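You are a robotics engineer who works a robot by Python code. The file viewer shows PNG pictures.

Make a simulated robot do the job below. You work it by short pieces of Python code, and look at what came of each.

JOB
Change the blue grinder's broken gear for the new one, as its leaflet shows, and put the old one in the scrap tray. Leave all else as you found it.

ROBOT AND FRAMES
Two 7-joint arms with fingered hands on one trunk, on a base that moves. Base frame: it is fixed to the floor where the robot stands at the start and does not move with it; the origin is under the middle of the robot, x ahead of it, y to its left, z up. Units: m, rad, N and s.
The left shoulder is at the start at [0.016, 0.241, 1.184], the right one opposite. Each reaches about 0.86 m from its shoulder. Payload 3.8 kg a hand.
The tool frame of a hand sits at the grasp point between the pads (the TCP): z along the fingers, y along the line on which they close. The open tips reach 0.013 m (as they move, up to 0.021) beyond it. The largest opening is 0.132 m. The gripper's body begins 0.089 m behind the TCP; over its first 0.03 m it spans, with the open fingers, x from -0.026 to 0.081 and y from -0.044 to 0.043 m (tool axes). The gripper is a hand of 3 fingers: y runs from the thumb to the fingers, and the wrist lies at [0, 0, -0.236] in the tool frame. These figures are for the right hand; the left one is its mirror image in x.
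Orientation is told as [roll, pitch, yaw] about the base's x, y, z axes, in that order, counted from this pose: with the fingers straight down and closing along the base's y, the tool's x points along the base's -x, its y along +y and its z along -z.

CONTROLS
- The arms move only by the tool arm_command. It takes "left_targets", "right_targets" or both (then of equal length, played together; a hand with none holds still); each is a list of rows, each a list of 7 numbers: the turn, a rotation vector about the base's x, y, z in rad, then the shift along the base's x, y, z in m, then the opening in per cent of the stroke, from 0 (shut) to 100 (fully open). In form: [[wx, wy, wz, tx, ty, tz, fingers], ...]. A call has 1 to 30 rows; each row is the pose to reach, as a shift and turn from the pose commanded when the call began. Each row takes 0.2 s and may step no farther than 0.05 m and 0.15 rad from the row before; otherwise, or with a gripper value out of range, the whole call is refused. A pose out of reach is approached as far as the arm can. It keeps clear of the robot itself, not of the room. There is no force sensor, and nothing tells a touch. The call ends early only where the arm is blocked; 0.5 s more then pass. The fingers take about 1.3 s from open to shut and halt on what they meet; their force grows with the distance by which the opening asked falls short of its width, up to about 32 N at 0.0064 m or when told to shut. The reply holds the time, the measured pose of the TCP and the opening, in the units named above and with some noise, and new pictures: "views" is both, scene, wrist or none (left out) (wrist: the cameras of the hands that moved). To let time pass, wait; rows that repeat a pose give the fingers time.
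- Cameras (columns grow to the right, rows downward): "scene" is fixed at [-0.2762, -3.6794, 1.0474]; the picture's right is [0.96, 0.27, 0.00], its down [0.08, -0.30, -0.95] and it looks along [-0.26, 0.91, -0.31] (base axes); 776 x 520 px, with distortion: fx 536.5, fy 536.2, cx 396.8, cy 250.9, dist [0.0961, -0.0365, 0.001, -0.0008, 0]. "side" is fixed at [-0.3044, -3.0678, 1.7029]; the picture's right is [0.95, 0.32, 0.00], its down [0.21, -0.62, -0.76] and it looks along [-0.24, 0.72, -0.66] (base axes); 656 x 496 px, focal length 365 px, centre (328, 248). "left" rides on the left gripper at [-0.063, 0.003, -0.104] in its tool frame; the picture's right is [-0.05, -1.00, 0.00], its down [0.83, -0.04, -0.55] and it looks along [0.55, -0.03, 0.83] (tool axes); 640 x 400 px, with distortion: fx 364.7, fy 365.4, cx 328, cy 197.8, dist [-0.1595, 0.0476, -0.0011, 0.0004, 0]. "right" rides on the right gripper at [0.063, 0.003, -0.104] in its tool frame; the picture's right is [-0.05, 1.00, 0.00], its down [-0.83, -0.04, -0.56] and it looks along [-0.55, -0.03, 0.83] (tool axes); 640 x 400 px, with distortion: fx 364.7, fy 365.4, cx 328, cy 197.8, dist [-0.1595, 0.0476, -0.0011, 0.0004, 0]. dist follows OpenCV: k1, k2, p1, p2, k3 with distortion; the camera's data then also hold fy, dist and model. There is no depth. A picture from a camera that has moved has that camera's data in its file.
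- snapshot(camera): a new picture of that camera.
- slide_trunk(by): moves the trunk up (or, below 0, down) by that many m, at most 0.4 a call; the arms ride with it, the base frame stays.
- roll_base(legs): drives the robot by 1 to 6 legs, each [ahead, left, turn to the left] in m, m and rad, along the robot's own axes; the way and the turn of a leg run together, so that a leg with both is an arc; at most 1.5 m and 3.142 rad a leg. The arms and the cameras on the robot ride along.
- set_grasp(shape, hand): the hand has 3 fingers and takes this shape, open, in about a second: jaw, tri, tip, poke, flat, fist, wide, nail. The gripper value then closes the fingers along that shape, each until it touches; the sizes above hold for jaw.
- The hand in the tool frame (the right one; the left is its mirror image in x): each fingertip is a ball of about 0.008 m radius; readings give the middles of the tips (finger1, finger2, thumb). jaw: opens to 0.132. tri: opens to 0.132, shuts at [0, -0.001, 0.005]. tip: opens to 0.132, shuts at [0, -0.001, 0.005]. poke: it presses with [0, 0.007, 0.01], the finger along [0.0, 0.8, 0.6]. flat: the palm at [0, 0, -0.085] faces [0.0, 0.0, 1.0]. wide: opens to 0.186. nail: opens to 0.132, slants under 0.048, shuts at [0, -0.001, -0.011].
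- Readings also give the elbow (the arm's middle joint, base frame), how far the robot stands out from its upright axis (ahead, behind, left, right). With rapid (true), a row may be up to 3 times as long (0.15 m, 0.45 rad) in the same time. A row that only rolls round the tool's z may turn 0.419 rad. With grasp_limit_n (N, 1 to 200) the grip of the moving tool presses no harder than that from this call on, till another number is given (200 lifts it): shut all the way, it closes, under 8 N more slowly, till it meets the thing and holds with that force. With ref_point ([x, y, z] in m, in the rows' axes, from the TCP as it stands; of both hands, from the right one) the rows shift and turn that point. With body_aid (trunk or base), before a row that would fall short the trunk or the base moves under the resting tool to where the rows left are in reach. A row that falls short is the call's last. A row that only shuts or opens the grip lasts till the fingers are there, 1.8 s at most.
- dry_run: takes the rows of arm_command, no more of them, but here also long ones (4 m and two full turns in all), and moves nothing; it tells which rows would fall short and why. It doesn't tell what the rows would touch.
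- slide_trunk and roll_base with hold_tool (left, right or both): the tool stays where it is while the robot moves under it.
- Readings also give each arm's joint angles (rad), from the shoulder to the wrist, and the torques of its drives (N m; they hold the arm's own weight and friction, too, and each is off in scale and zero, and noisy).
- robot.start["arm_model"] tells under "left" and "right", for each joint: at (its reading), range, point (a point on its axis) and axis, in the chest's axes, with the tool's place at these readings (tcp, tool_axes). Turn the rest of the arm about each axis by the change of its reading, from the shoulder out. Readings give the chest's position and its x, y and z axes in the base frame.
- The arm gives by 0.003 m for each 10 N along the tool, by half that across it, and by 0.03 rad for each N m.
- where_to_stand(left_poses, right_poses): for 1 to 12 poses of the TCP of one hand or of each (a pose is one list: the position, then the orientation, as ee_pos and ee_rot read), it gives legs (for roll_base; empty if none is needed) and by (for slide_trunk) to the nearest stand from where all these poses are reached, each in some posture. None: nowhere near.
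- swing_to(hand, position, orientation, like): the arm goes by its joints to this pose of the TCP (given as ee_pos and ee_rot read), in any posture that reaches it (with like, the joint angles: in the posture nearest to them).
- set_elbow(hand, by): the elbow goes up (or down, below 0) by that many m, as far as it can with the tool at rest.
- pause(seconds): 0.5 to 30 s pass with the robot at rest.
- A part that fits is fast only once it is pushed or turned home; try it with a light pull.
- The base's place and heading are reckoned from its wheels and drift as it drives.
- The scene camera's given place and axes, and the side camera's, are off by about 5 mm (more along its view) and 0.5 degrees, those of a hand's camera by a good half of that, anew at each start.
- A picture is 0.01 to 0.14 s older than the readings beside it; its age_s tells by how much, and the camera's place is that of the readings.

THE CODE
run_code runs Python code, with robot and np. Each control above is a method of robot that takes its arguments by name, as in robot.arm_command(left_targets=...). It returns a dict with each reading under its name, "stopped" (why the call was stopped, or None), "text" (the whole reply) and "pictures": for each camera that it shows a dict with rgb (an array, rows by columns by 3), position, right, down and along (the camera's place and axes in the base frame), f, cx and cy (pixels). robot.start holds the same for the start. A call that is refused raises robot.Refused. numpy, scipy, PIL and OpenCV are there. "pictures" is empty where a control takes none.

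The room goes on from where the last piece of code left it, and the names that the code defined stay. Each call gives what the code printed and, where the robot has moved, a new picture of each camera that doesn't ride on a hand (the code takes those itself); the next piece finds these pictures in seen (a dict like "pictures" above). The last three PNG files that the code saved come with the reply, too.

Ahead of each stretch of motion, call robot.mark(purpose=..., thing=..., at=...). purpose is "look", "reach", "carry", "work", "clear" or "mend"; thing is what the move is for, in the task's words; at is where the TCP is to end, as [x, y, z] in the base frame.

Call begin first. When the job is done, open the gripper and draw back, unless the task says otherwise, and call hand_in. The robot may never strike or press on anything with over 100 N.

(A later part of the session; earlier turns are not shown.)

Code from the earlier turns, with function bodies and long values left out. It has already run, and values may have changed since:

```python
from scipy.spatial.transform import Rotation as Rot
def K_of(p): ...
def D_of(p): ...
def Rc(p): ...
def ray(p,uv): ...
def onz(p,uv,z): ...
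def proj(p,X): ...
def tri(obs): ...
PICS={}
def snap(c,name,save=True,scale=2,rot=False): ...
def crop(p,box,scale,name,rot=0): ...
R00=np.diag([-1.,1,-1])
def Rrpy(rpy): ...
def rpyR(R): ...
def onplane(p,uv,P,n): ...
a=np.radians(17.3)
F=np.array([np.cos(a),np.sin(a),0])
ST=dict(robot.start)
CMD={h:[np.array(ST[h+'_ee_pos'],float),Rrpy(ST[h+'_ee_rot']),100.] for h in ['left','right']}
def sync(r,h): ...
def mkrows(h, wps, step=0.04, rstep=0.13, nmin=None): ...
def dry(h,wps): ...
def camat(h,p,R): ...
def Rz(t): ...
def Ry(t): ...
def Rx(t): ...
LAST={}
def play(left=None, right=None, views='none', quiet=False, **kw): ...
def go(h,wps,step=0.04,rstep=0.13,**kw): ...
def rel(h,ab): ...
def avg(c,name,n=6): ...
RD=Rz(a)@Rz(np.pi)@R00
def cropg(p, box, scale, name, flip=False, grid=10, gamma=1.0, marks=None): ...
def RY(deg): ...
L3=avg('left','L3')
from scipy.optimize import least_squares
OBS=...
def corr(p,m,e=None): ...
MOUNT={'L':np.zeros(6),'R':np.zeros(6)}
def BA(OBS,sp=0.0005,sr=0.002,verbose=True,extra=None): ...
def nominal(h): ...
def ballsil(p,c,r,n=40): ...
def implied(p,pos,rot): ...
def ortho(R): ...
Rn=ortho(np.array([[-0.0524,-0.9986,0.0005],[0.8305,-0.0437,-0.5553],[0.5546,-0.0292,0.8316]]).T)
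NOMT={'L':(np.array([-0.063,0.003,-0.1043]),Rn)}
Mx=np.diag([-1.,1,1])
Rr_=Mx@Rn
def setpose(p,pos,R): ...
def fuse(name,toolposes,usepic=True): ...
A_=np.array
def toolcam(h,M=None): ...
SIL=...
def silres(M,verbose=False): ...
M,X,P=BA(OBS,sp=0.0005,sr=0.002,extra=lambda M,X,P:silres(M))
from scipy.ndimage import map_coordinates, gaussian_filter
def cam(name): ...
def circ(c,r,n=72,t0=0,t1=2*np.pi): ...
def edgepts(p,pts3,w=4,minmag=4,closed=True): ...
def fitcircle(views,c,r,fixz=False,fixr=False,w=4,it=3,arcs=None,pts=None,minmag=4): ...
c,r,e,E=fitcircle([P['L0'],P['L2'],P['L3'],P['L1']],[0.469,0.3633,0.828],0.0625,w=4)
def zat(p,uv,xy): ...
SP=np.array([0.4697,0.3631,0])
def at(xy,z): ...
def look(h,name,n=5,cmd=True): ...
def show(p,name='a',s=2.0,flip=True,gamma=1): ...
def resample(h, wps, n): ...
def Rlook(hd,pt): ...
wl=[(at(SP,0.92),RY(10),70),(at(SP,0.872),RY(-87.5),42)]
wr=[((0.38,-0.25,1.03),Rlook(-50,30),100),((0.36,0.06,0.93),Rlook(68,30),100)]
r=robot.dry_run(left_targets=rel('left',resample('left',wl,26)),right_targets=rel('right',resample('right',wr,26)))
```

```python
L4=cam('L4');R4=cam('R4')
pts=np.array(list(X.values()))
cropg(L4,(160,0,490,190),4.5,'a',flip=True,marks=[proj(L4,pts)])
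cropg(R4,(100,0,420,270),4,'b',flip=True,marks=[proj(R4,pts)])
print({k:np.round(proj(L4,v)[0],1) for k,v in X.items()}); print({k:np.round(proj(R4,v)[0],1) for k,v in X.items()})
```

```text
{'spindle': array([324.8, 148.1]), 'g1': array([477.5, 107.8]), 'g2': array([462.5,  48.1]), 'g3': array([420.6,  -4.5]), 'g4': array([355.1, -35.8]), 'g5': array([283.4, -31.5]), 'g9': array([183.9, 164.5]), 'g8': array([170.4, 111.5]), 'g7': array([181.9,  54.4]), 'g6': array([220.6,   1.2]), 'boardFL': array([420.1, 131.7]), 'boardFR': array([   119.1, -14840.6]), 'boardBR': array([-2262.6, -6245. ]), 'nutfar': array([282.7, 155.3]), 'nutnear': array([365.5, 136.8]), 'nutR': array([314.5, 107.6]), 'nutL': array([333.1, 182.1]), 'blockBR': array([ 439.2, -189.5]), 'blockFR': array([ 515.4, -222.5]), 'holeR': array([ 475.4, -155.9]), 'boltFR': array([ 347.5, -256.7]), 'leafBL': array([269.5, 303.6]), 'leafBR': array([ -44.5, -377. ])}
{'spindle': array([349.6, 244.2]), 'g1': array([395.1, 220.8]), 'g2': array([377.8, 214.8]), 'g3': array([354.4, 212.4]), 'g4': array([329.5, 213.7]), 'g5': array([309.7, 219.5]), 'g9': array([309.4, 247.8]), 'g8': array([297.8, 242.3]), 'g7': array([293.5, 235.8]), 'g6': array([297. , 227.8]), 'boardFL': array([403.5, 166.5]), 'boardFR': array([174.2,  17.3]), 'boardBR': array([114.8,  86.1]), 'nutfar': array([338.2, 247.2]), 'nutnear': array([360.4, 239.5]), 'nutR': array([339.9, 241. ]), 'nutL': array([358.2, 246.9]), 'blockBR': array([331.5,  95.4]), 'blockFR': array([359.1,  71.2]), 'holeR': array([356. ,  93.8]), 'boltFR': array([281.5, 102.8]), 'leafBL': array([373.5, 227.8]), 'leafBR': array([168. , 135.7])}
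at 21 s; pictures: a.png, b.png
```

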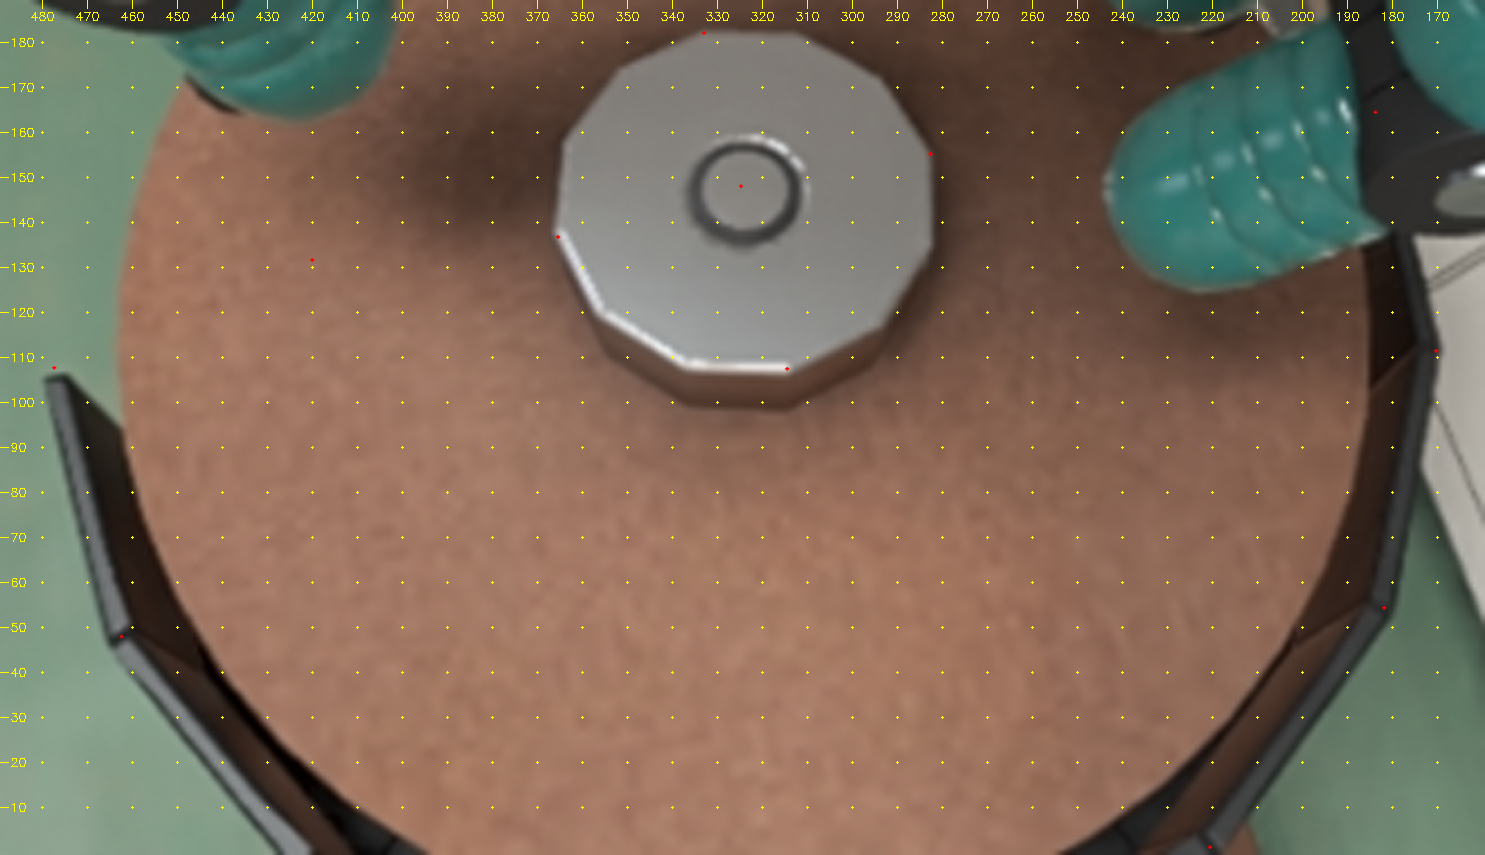

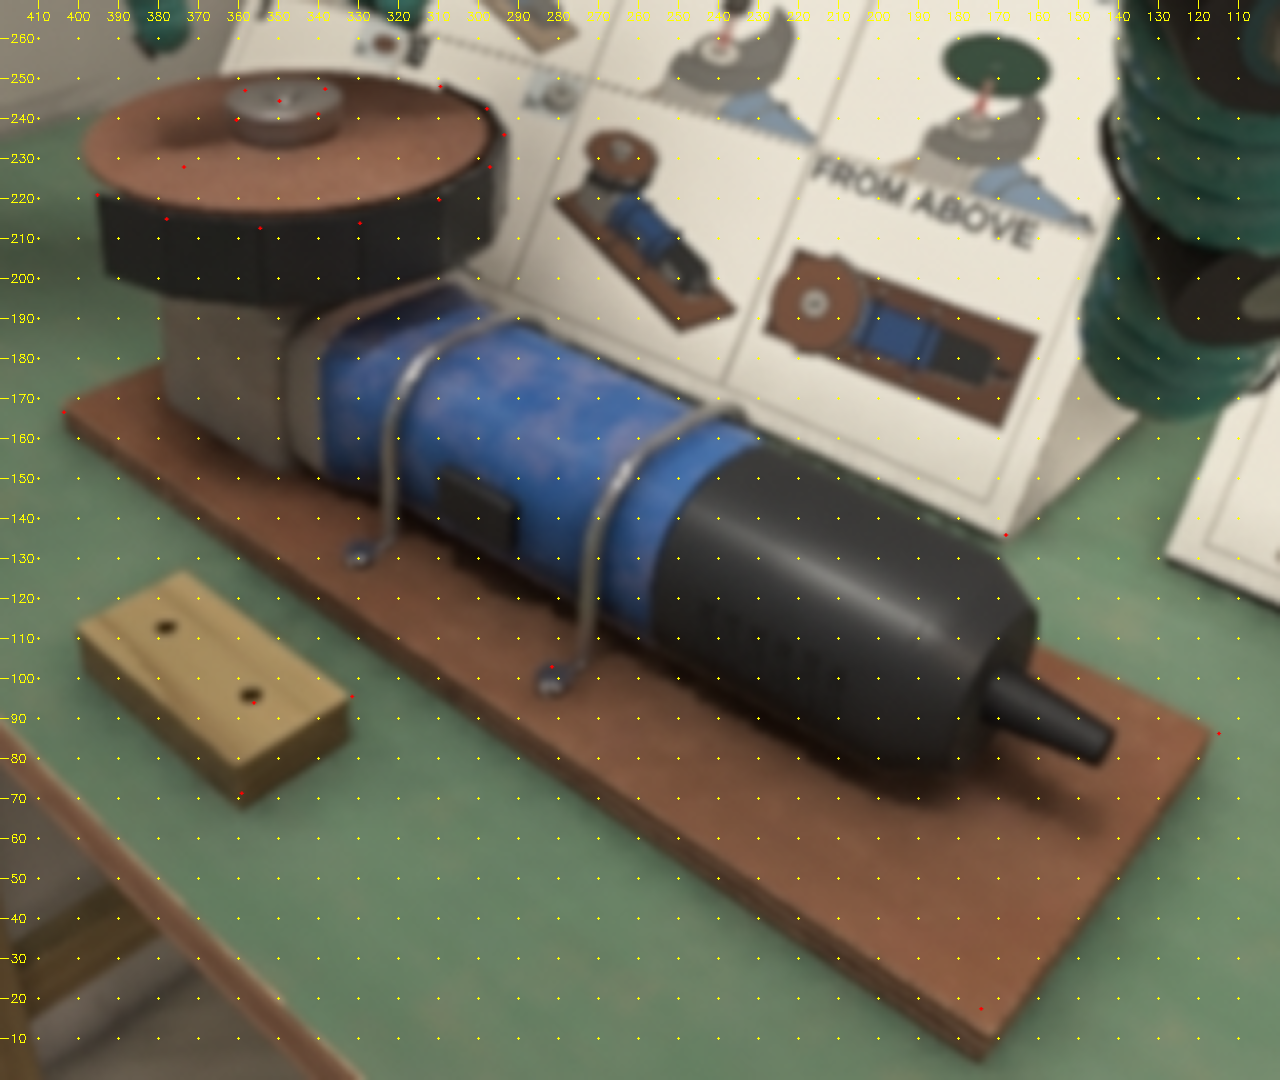

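```python
def add(n,d):
    for k,v in d.items(): OBS.setdefault(k,{})[n]=v
add('L4',dict(spindle=(324.0,147.2),g1=(477,105.7),g2=(462.5,47.2),g8=(171.3,111.8),g7=(182.5,54.3),g6=(221,1.5),nutfar=(282.7,155.3),nutnear=(366,137),nutR=(314.3,106.3),nutL=(333,182.5)))
add('R4',dict(spindle=(349.2,244.4),g1=(395,221),boardFL=(404,166.3),boardFR=(173.5,9.5),boardBR=(117,86),blockBR=(332.3,95),blockFR=(360,78),holeR=(356.9,95.7),boltFR=(281.6,99.8),leafBR=(168.5,135),holeL=(378,112.7),blockFL=(400,113),blockBL=(373.5,127),boltFL=(329.8,131.5)))
add('L3',dict(holeL=(215.2,127.8),blockFL=(196.2,111.8))); add('L2',dict(blockBL=(246.8,10),boltFL=(221.9,55.2))); add('L0',dict(blockFL=(523.5,118)))
add('R0',dict(holeR=(545.6,110),holeL=(588.3,96.7),blockFL=(609.5,69.5),blockBL=(608.5,111),blockFR=(522,95.3),boardFR=(352.5,215),boardBR=(387,296),boltFR=(496,187.5),leafBR=(462,300)))
M,X,P=BA(OBS,sp=0.0005,sr=0.002,extra=lambda M,X,P:silres(M)*0.6); MOUNT.update(M)
c,r,e,E=fitcircle([P['L0'],P['L2'],P['L3'],P['L1'],P['L4']],[0.4698,0.3629,0.829],0.0625,w=3); print(c,r,e)
def tipsW(h='left'):
    return A_(LAST[h+'_fingertips'])@CMD[h][1].T+CMD[h][0]
cropg(P['R4'],(285,225,405,320),10,'a',flip=True,marks=[np.vstack([ballsil(P['R4'],t,0.008,24) for t in tipsW()]),proj(P['R4'],circ(c,r))])
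```

```text
mount L [ 0.0013 -0.0024 -0.0044 -0.0004 -0.0015  0.0024] sd [0.0003 0.0005 0.0007 0.0016 0.0017 0.002 ]
mount R [-0.0012  0.0001 -0.0007  0.0025  0.0015 -0.0035] sd [0.0011 0.0012 0.001  0.0027 0.0029 0.0025]
L0 rms 0.32 [ 0.     -0.0001  0.0004 -0.0003  0.0006 -0.0001]
L1 rms 0.29 [ 0.0002 -0.0003 -0.0004  0.0003 -0.0005  0.0011]
L2 rms 0.39 [-0.0001  0.0001  0.0004 -0.0004  0.0003 -0.0003]
L3 rms 0.24 [-0.0001  0.0003 -0.0005  0.0013  0.0006 -0.0004]
L4 rms 0.15 [-0.0001  0.     -0.      0.     -0.0003 -0.0007]
R0 rms 0.32 [-0.0001  0.0001 -0.0001  0.0004 -0.     -0.0012]
R4 rms 0.29 [ 0.0001 -0.      0.0001 -0.0009 -0.001   0.0014]
spindle [0.4693 0.3632 0.8396] [0.0003 0.0003 0.001 ]
g1 [0.4044 0.3418 0.8286] [0.0004 0.0004 0.001 ]
g2 [0.4174 0.3185 0.828 ] [0.0004 0.0004 0.001 ]
g3 [0.4384 0.3014 0.8276] [0.0004 0.0005 0.0011]
g4 [0.4644 0.2936 0.8268] [0.0004 0.0005 0.0011]
g5 [0.4905 0.2974 0.8269] [0.0005 0.0006 0.0014]
g9 [0.5352 0.3836 0.8279] [0.0006 0.0004 0.0013]
g8 [0.5383 0.3572 0.8278] [0.0005 0.0004 0.0011]
g7 [0.5305 0.3316 0.8283] [0.0005 0.0004 0.0011]
g6 [0.5137 0.3105 0.8283] [0.0005 0.0004 0.0011]
boardFL [0.3961 0.3961 0.7289] [0.0005 0.0005 0.0013]
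boardFR [0.5006 0.0736 0.7304] [0.0008 0.0008 0.0012]
boardBR [0.6141 0.1101 0.7307] [0.001  0.0008 0.0012]
nutfar [0.4866 0.3687 0.8395] [0.0004 0.0004 0.001 ]
nutnear [0.4525 0.3572 0.8388] [0.0003 0.0003 0.001 ]
nutR [0.4748 0.3458 0.8396] [0.0003 0.0003 0.001 ]
nutL [0.4639 0.38   0.8397] [0.0003 0.0004 0.001 ]
blockBR [0.4252 0.2174 0.7358] [0.0005 0.0005 0.0011]
blockFR [0.3912 0.2063 0.7357] [0.0005 0.0006 0.001 ]
holeR [0.403  0.2283 0.7364] [0.0005 0.0005 0.001 ]
boltFR [0.4746 0.2015 0.7353] [0.0006 0.0006 0.0011]
leafBL [0.5069 0.6014 0.7272] [0.0029 0.0053 0.0073]
leafBR [0.635 0.201 0.725] [0.0009 0.0007 0.0013]
holeL [0.392  0.2626 0.7364] [0.0005 0.0005 0.0011]
blockFL [0.3703 0.2735 0.7365] [0.0005 0.0005 0.001 ]
blockBL [0.4038 0.2842 0.7371] [0.0005 0.0005 0.0011]
boltFL [0.4521 0.2712 0.7361] [0.0006 0.0005 0.0012]
[0.4697 0.363  0.8286] 0.06249065120783891 0.10150425248389716
at 21 s; pictures: a.png
```

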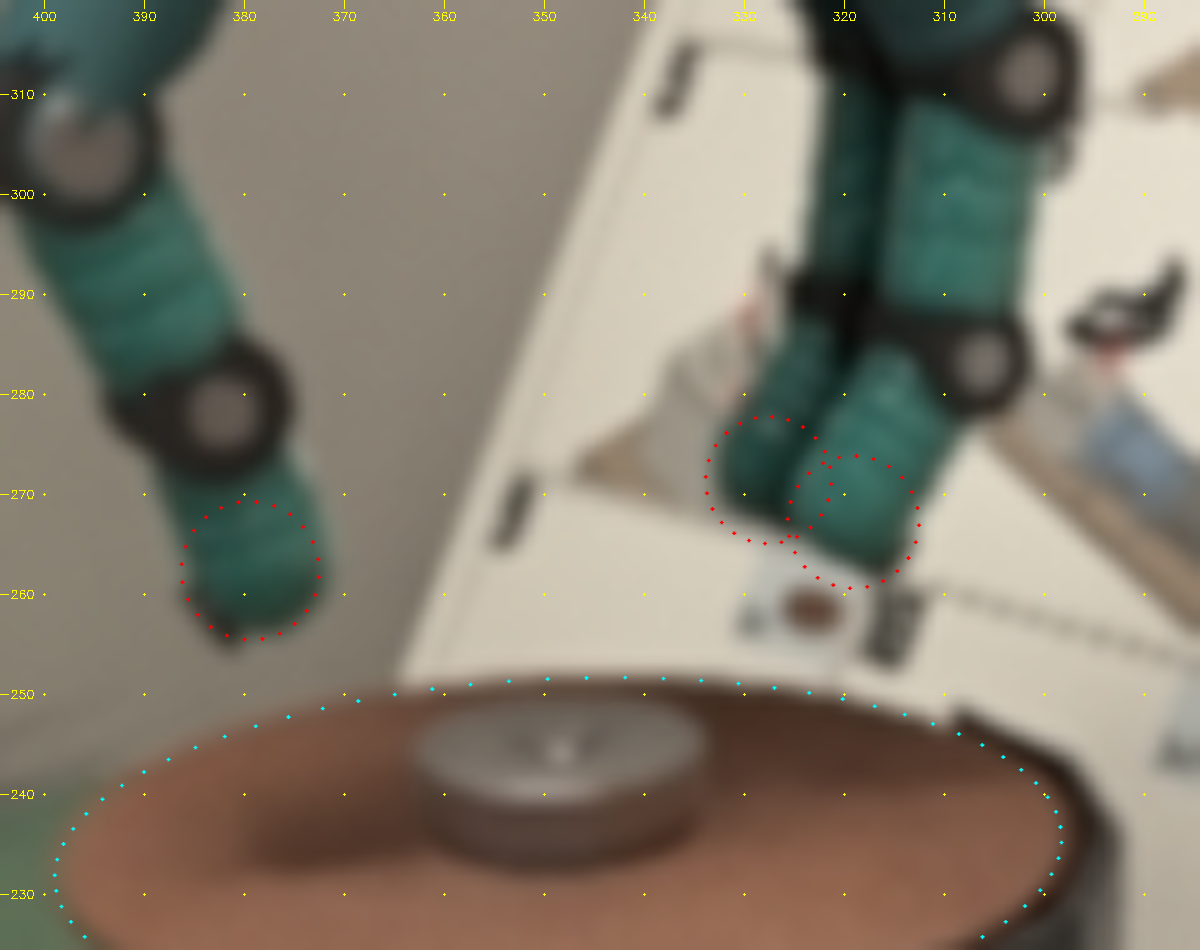

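```python
SP=np.array([0.4696,0.3631,0])
def yv(deg): return RY(deg)[:,1]
def tcp_for(xy,z,deg,off=0.0): return at(xy,z)-off*yv(deg)
robot.mark(purpose='reach',thing="grinder's nut",at=list(at(SP,0.8425)))
go('left',[(tcp_for(SP,0.852,-87.5,0.0008),None,38,1),(tcp_for(SP,0.8425,-87.5,0.0008),None,35,2),(None,None,0,1)])
print(LAST['left_fingertips']); print(LAST['text'])
p=look('left','L5'); cropg(p,(200,110,450,290),5,'a',flip=True); q=look('right','R5'); cropg(q,(285,205,405,300),8,'b',flip=True)
```

```text
left t 22.5 pos [0.469  0.3625 0.8429] rot [ 0.    -0.005 -1.523] err mm [ 0.2 -0.6  0.4] rerr [-0.005 -0.     0.004] w 0.031 
  q [0.944, 1.178, -0.913, 1.585, -1.765, 1.447, -2.525] 
  tau [11.07, 10.49, 6.94, 0.56, 0.25, 0.07, -0.19]
[[-0.012, 0.0224, 0.0052], [0.0117, 0.0235, 0.0053], [0.0, -0.0237, 0.0035]]
time: 22.5
left_ee_pos: [0.469, 0.3625, 0.8429]
left_ee_rot: [0.0, -0.005, -1.523]
left_width: 0.031
left_shape: jaw
left_fingertips: [[-0.012, 0.0224, 0.0052], [0.0117, 0.0235, 0.0053], [0.0, -0.0237, 0.0035]]
left_joint angles: [0.944, 1.178, -0.913, 1.585, -1.765, 1.447, -2.525]
left_joint torques: [11.07, 10.49, 6.94, 0.56, 0.25, 0.07, -0.19]
left_elbow: [0.2034, 0.499, 1.1193]
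right_ee_pos: [0.3623, 0.0616, 0.9276]
right_ee_rot: [-0.003, -0.522, 1.184]
right_width: 0.1319
right_shape: jaw
right_fingertips: [[0.0125, 0.0735, 0.0042], [-0.0122, 0.0739, 0.0045], [0.0001, -0.0751, 0.0038]]
right_joint angles: [2.044, 0.658, -1.983, 2.119, 1.087, -0.483, -0.56]
right_joint torques: [14.45, 4.1, 4.95, -0.82, -0.19, 0.24, 0.06]
right_elbow: [0.324, -0.278, 1.3215]
left joints allow a turn about the tool's z of: [0.349, -5.76]
trunk travel left (down, up): [-0.482, 0.0]
robot x, y, heading: [0.0011, 0.0014, -0.001]
stands out: [0.531, 0.28, 0.567, 0.353]
chest position: [-0.0183, 0.0008, 1.1824]
chest axes: [[0.9924, 0.0, -0.1231], [0.0, 1.0, 0.0001], [0.1231, -0.0001, 0.9924]]
at 23 s; pictures: scene, side, a.png, b.png
```

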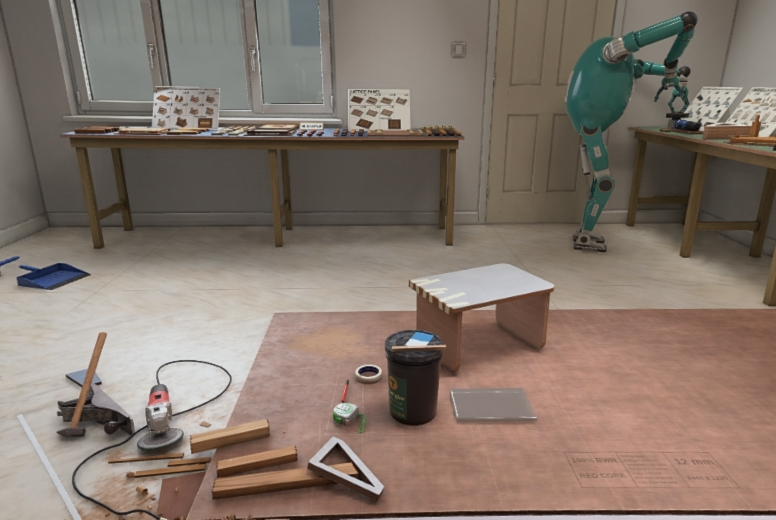

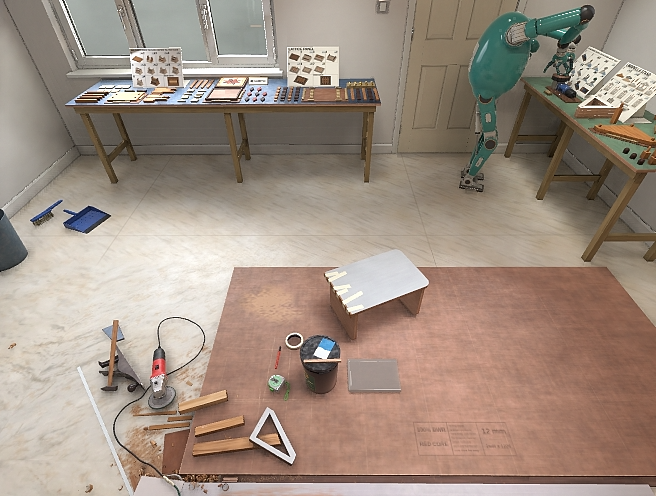

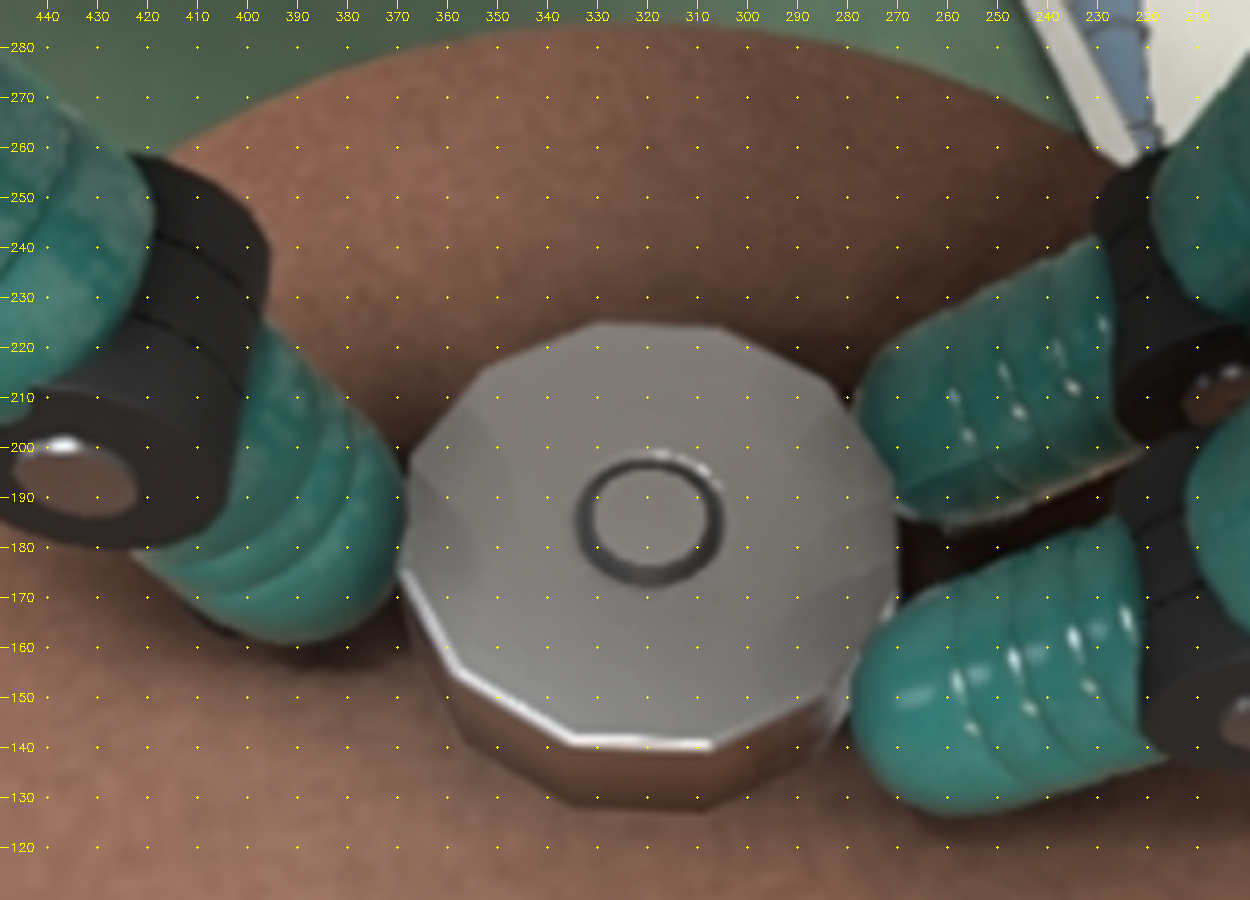

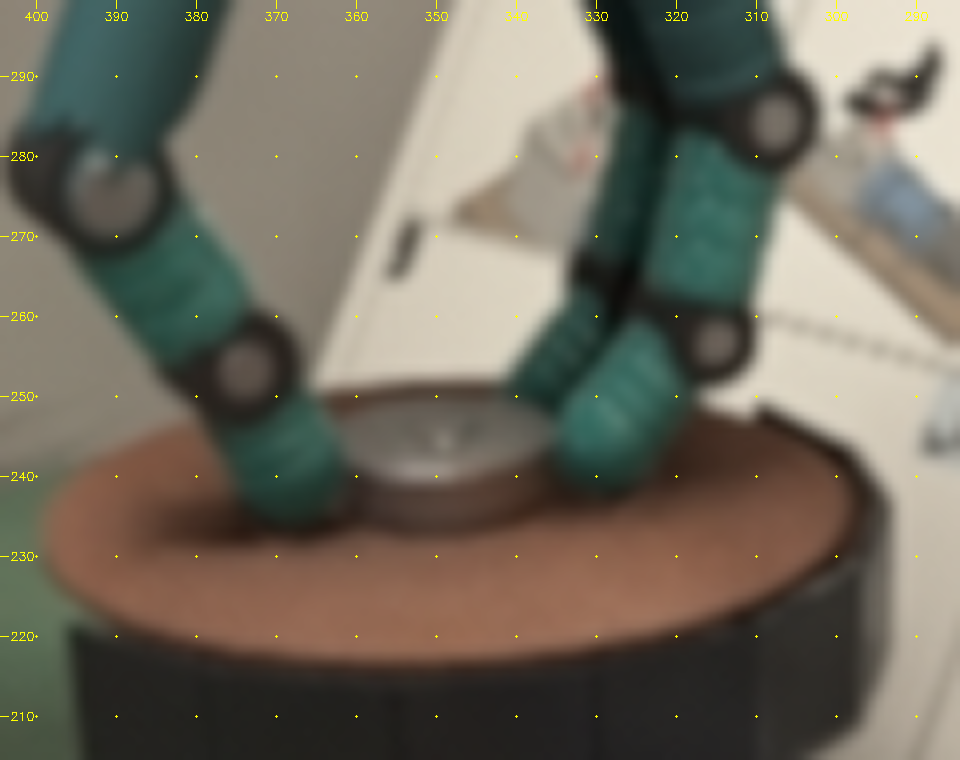

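```python
def spin(xy,d0,d1,z0,z1,off=0.0,dd=8,g=None):
    n=int(np.ceil(abs(d1-d0)/dd)); gg=CMD['left'][2] if g is None else g
    return [(tcp_for(xy,z0+(z1-z0)*i/n,d0+(d1-d0)*i/n,off),RY(d0+(d1-d0)*i/n),gg) for i in range(1,n+1)]
robot.mark(purpose='work',thing="grinder's nut",at=list(at(SP,0.843)))
play(left=spin(SP,-87.5,32.5,0.8425,0.843,0.0008))
print(LAST['left_fingertips'])
p=look('left','L6'); cropg(p,(200,110,450,290),5,'a',flip=True); q=look('right','R6'); cropg(q,(285,205,405,300),8,'b',flip=True)
```

```text
left t 26.1 pos [0.469  0.36   0.8433] rot [0.005 0.005 0.567] err mm [-1.  -2.4  0.3] rerr [ 0.002  0.007 -0.   ] w 0.0219 
  q [0.869, 1.119, -0.773, 1.576, -1.84, 1.539, -0.45] 
  tau [11.68, 12.83, 8.5, 0.68, -0.51, 0.17, -0.1]
[[-0.0128, 0.0207, 0.0041], [0.0119, 0.0172, 0.0054], [-0.0001, -0.0171, 0.003]]
at 26 s; pictures: scene, side, a.png, b.png
```

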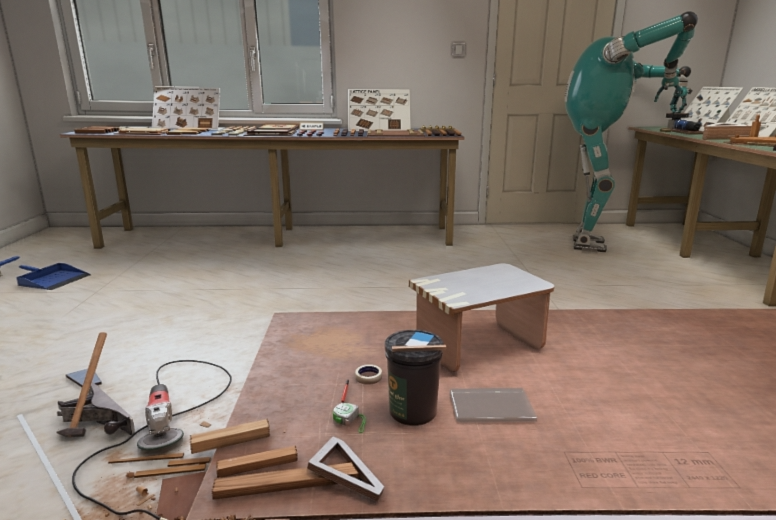

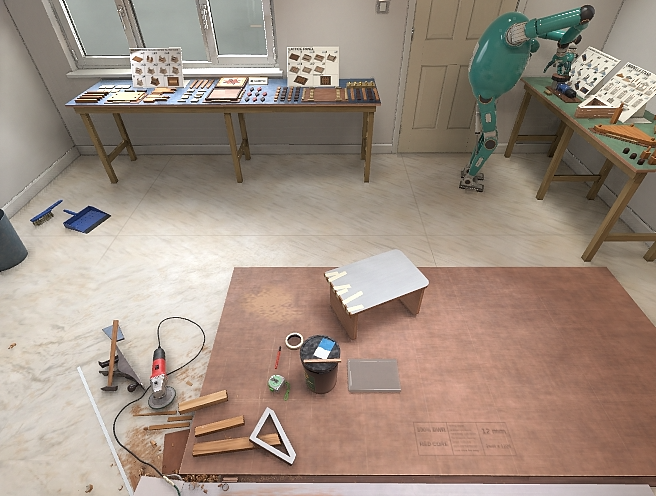

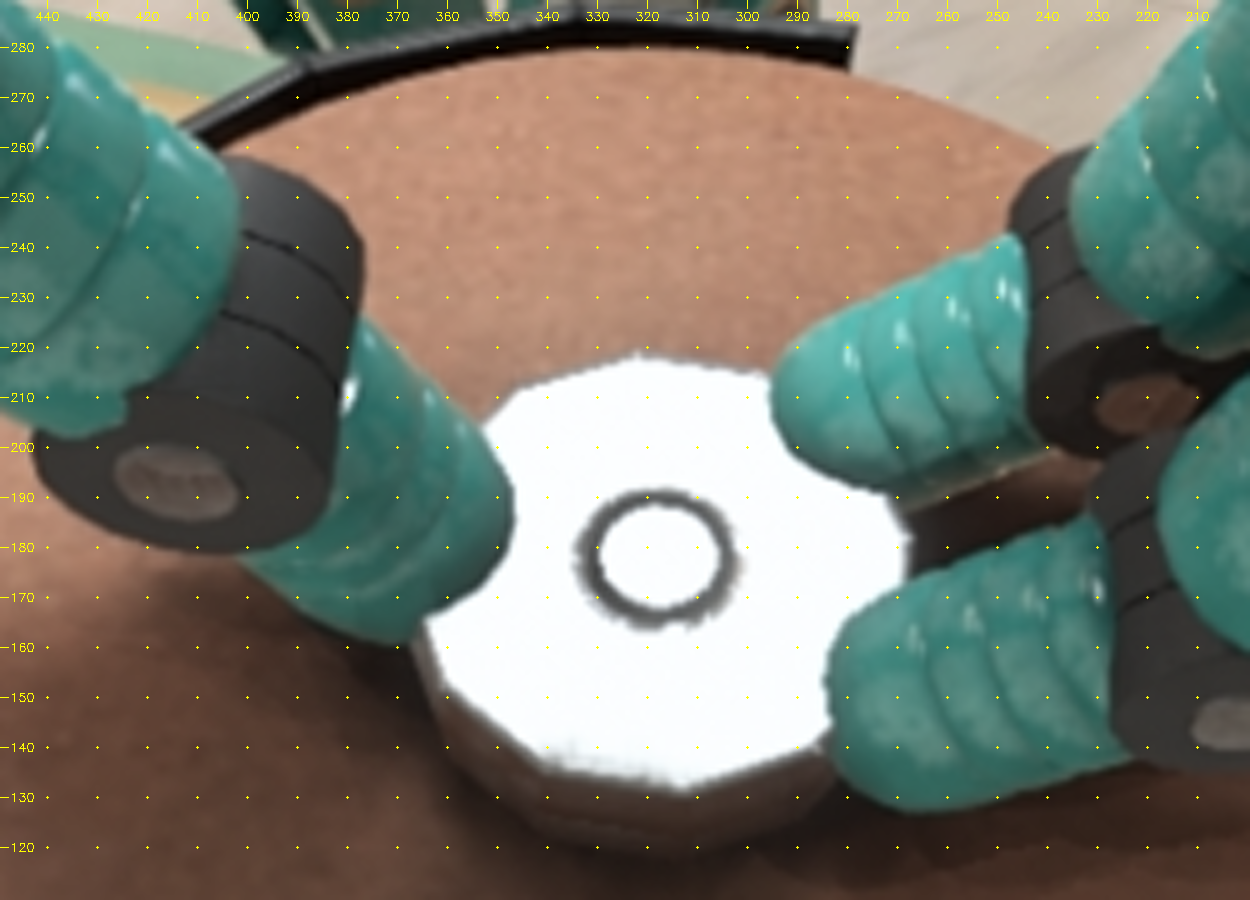

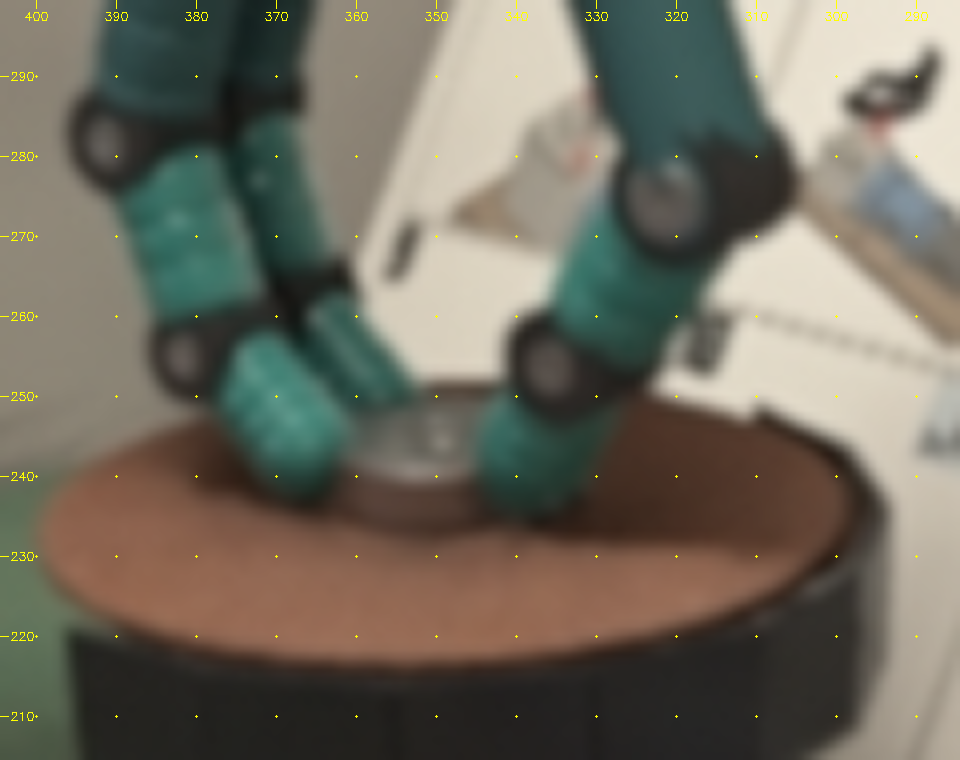

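```python
print(LAST['text'])
q=cam('R6'); p=cam('L6')
cropg(q,(285,205,405,300),8,'a',flip=True,marks=[np.vstack([ballsil(q,t,0.008,24) for t in tipsW()]),proj(q,circ(at(SP,0.8286),0.0625))])
print(fitcircle([p],at(SP,0.8286),0.0625,fixr=True,w=8)[:3],fitcircle([cam('L5')],at(SP,0.8286),0.0625,fixr=True,w=8)[:3])
cropg(p,(100,0,560,330),3,'b',flip=True,marks=[proj(p,np.array([X[k] for k in X if k[0]=='g'])),proj(p,circ(at(SP,0.8286),0.0625))])
p5=cam('L5');cropg(p5,(100,0,560,330),3,'c',flip=True,marks=[proj(p5,np.array([X[k] for k in X if k[0]=='g'])),proj(p5,circ(at(SP,0.8286),0.0625))])
```

```text
time: 26.1
left_ee_pos: [0.469, 0.36, 0.8433]
left_ee_rot: [0.005, 0.005, 0.567]
left_width: 0.0219
left_shape: jaw
left_fingertips: [[-0.0128, 0.0207, 0.0041], [0.0119, 0.0172, 0.0054], [-0.0001, -0.0171, 0.003]]
left_joint angles: [0.869, 1.119, -0.773, 1.576, -1.84, 1.539, -0.45]
left_joint torques: [11.68, 12.83, 8.5, 0.68, -0.51, 0.17, -0.1]
left_elbow: [0.2033, 0.4898, 1.0974]
right_ee_pos: [0.3626, 0.0615, 0.9277]
right_ee_rot: [-0.003, -0.522, 1.184]
right_width: 0.1319
right_shape: jaw
right_fingertips: [[0.0125, 0.0735, 0.0042], [-0.0122, 0.0739, 0.0045], [0.0001, -0.0751, 0.0038]]
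right_joint angles: [2.044, 0.66, -1.983, 2.121, 1.087, -0.483, -0.56]
right_joint torques: [13.81, 4.14, 4.89, -0.88, -0.16, 0.23, 0.05]
right_elbow: [0.324, -0.278, 1.3215]
left joints allow a turn about the tool's z of: [2.443, -3.665]
trunk travel left (down, up): [-0.482, 0.0]
robot x, y, heading: [0.0011, 0.0014, -0.001]
stands out: [0.547, 0.28, 0.565, 0.353]
chest position: [-0.0181, 0.0006, 1.1823]
chest axes: [[0.9924, 0.0, -0.1234], [0.0, 1.0, 0.0003], [0.1234, -0.0003, 0.9924]]
(array([0.4703, 0.3643, 0.829 ]), 0.0625, np.float64(0.06148115777818153)) (array([0.4699, 0.3633, 0.8286]), 0.0625, np.float64(0.08026127936030386))
at 26 s; pictures: a.png, b.png, c.png
```

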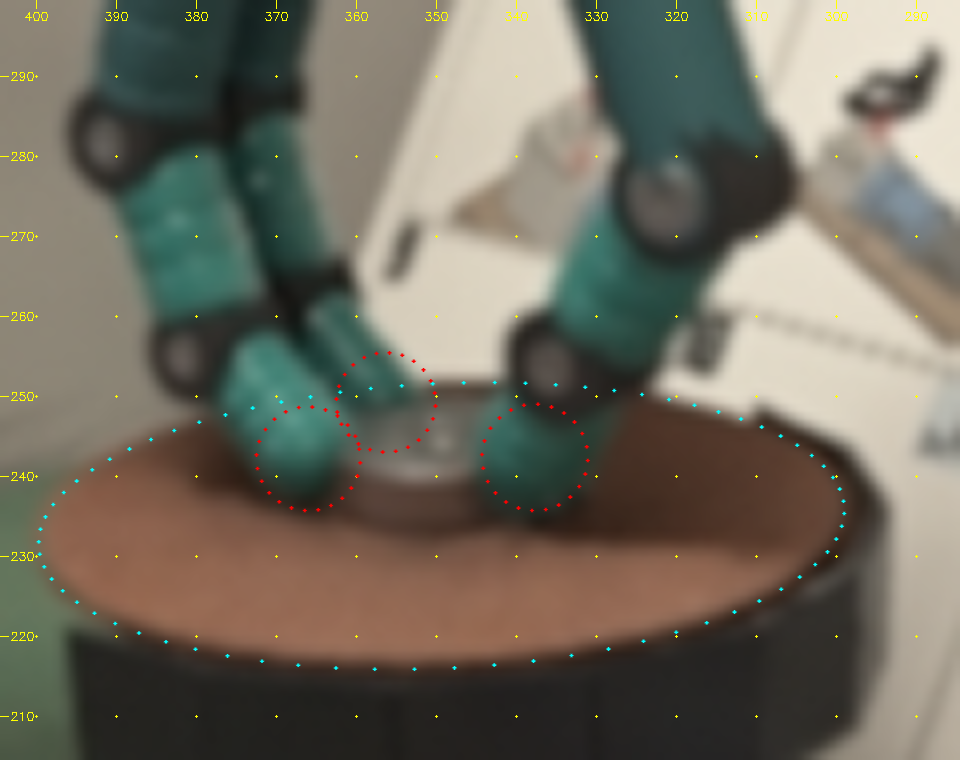

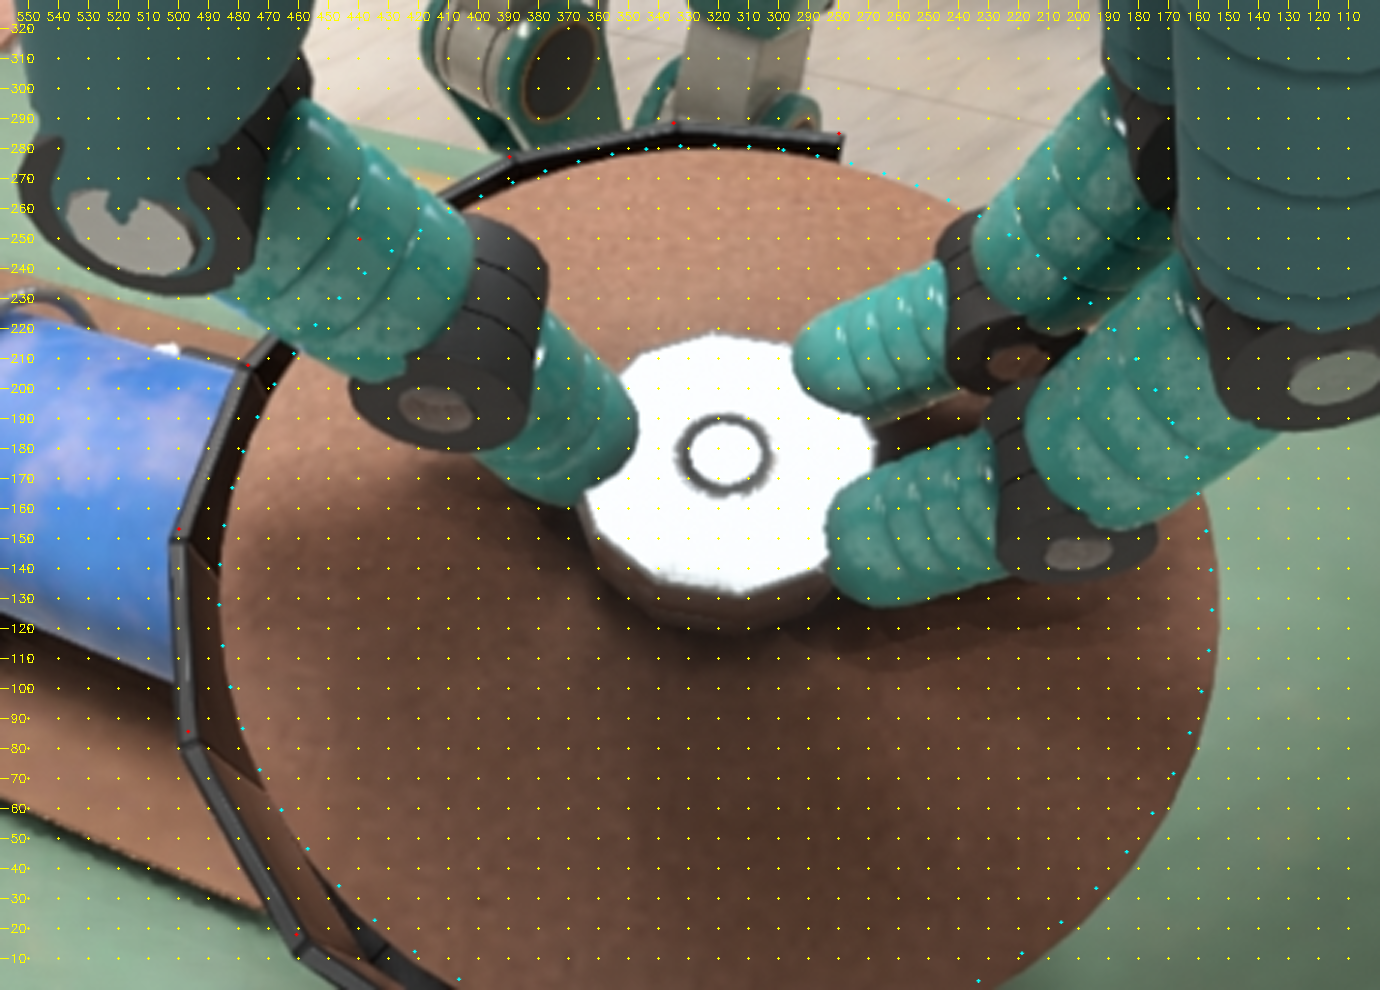

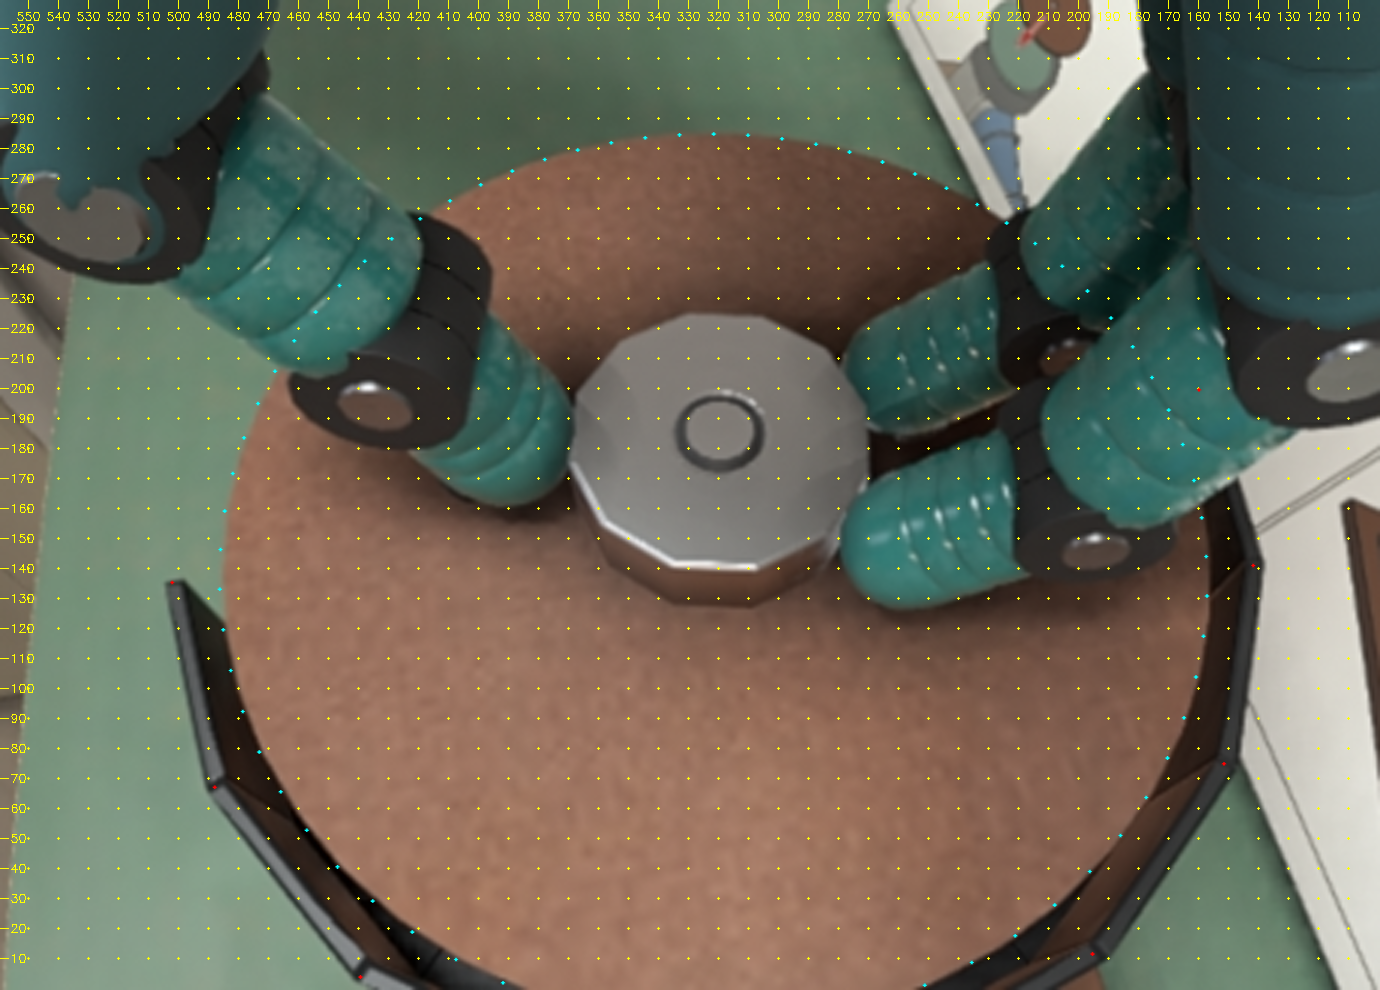

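```python
robot.mark(purpose='work',thing="grinder's nut",at=list(at(SP,0.8445)))
play(left=spin(SP,32.5,212.5,0.843,0.8445,0.0008),grasp_limit_n=14)
print(LAST['left_fingertips'])
p=look('left','L7'); cropg(p,(200,110,450,290),5,'a',flip=True); q=look('right','R7'); cropg(q,(285,205,405,300),8,'b',flip=True)
```

```text
left t 31.1 pos [0.4702 0.3643 0.8434] rot [ 0.     0.002 -2.577] err mm [ 1.   0.5 -1.1] rerr [ 0.001 -0.002 -0.003] w 0.0219 
  q [0.728, 0.967, -0.466, 1.564, -2.035, 1.728, 2.606] 
  tau [11.97, 8.91, 7.04, 4.28, 1.56, 0.54, -0.15]
[[-0.0128, 0.0207, 0.0041], [0.0119, 0.0172, 0.0054], [0.0006, -0.0179, 0.0041]]
at 31 s; pictures: scene, side, a.png, b.png
```

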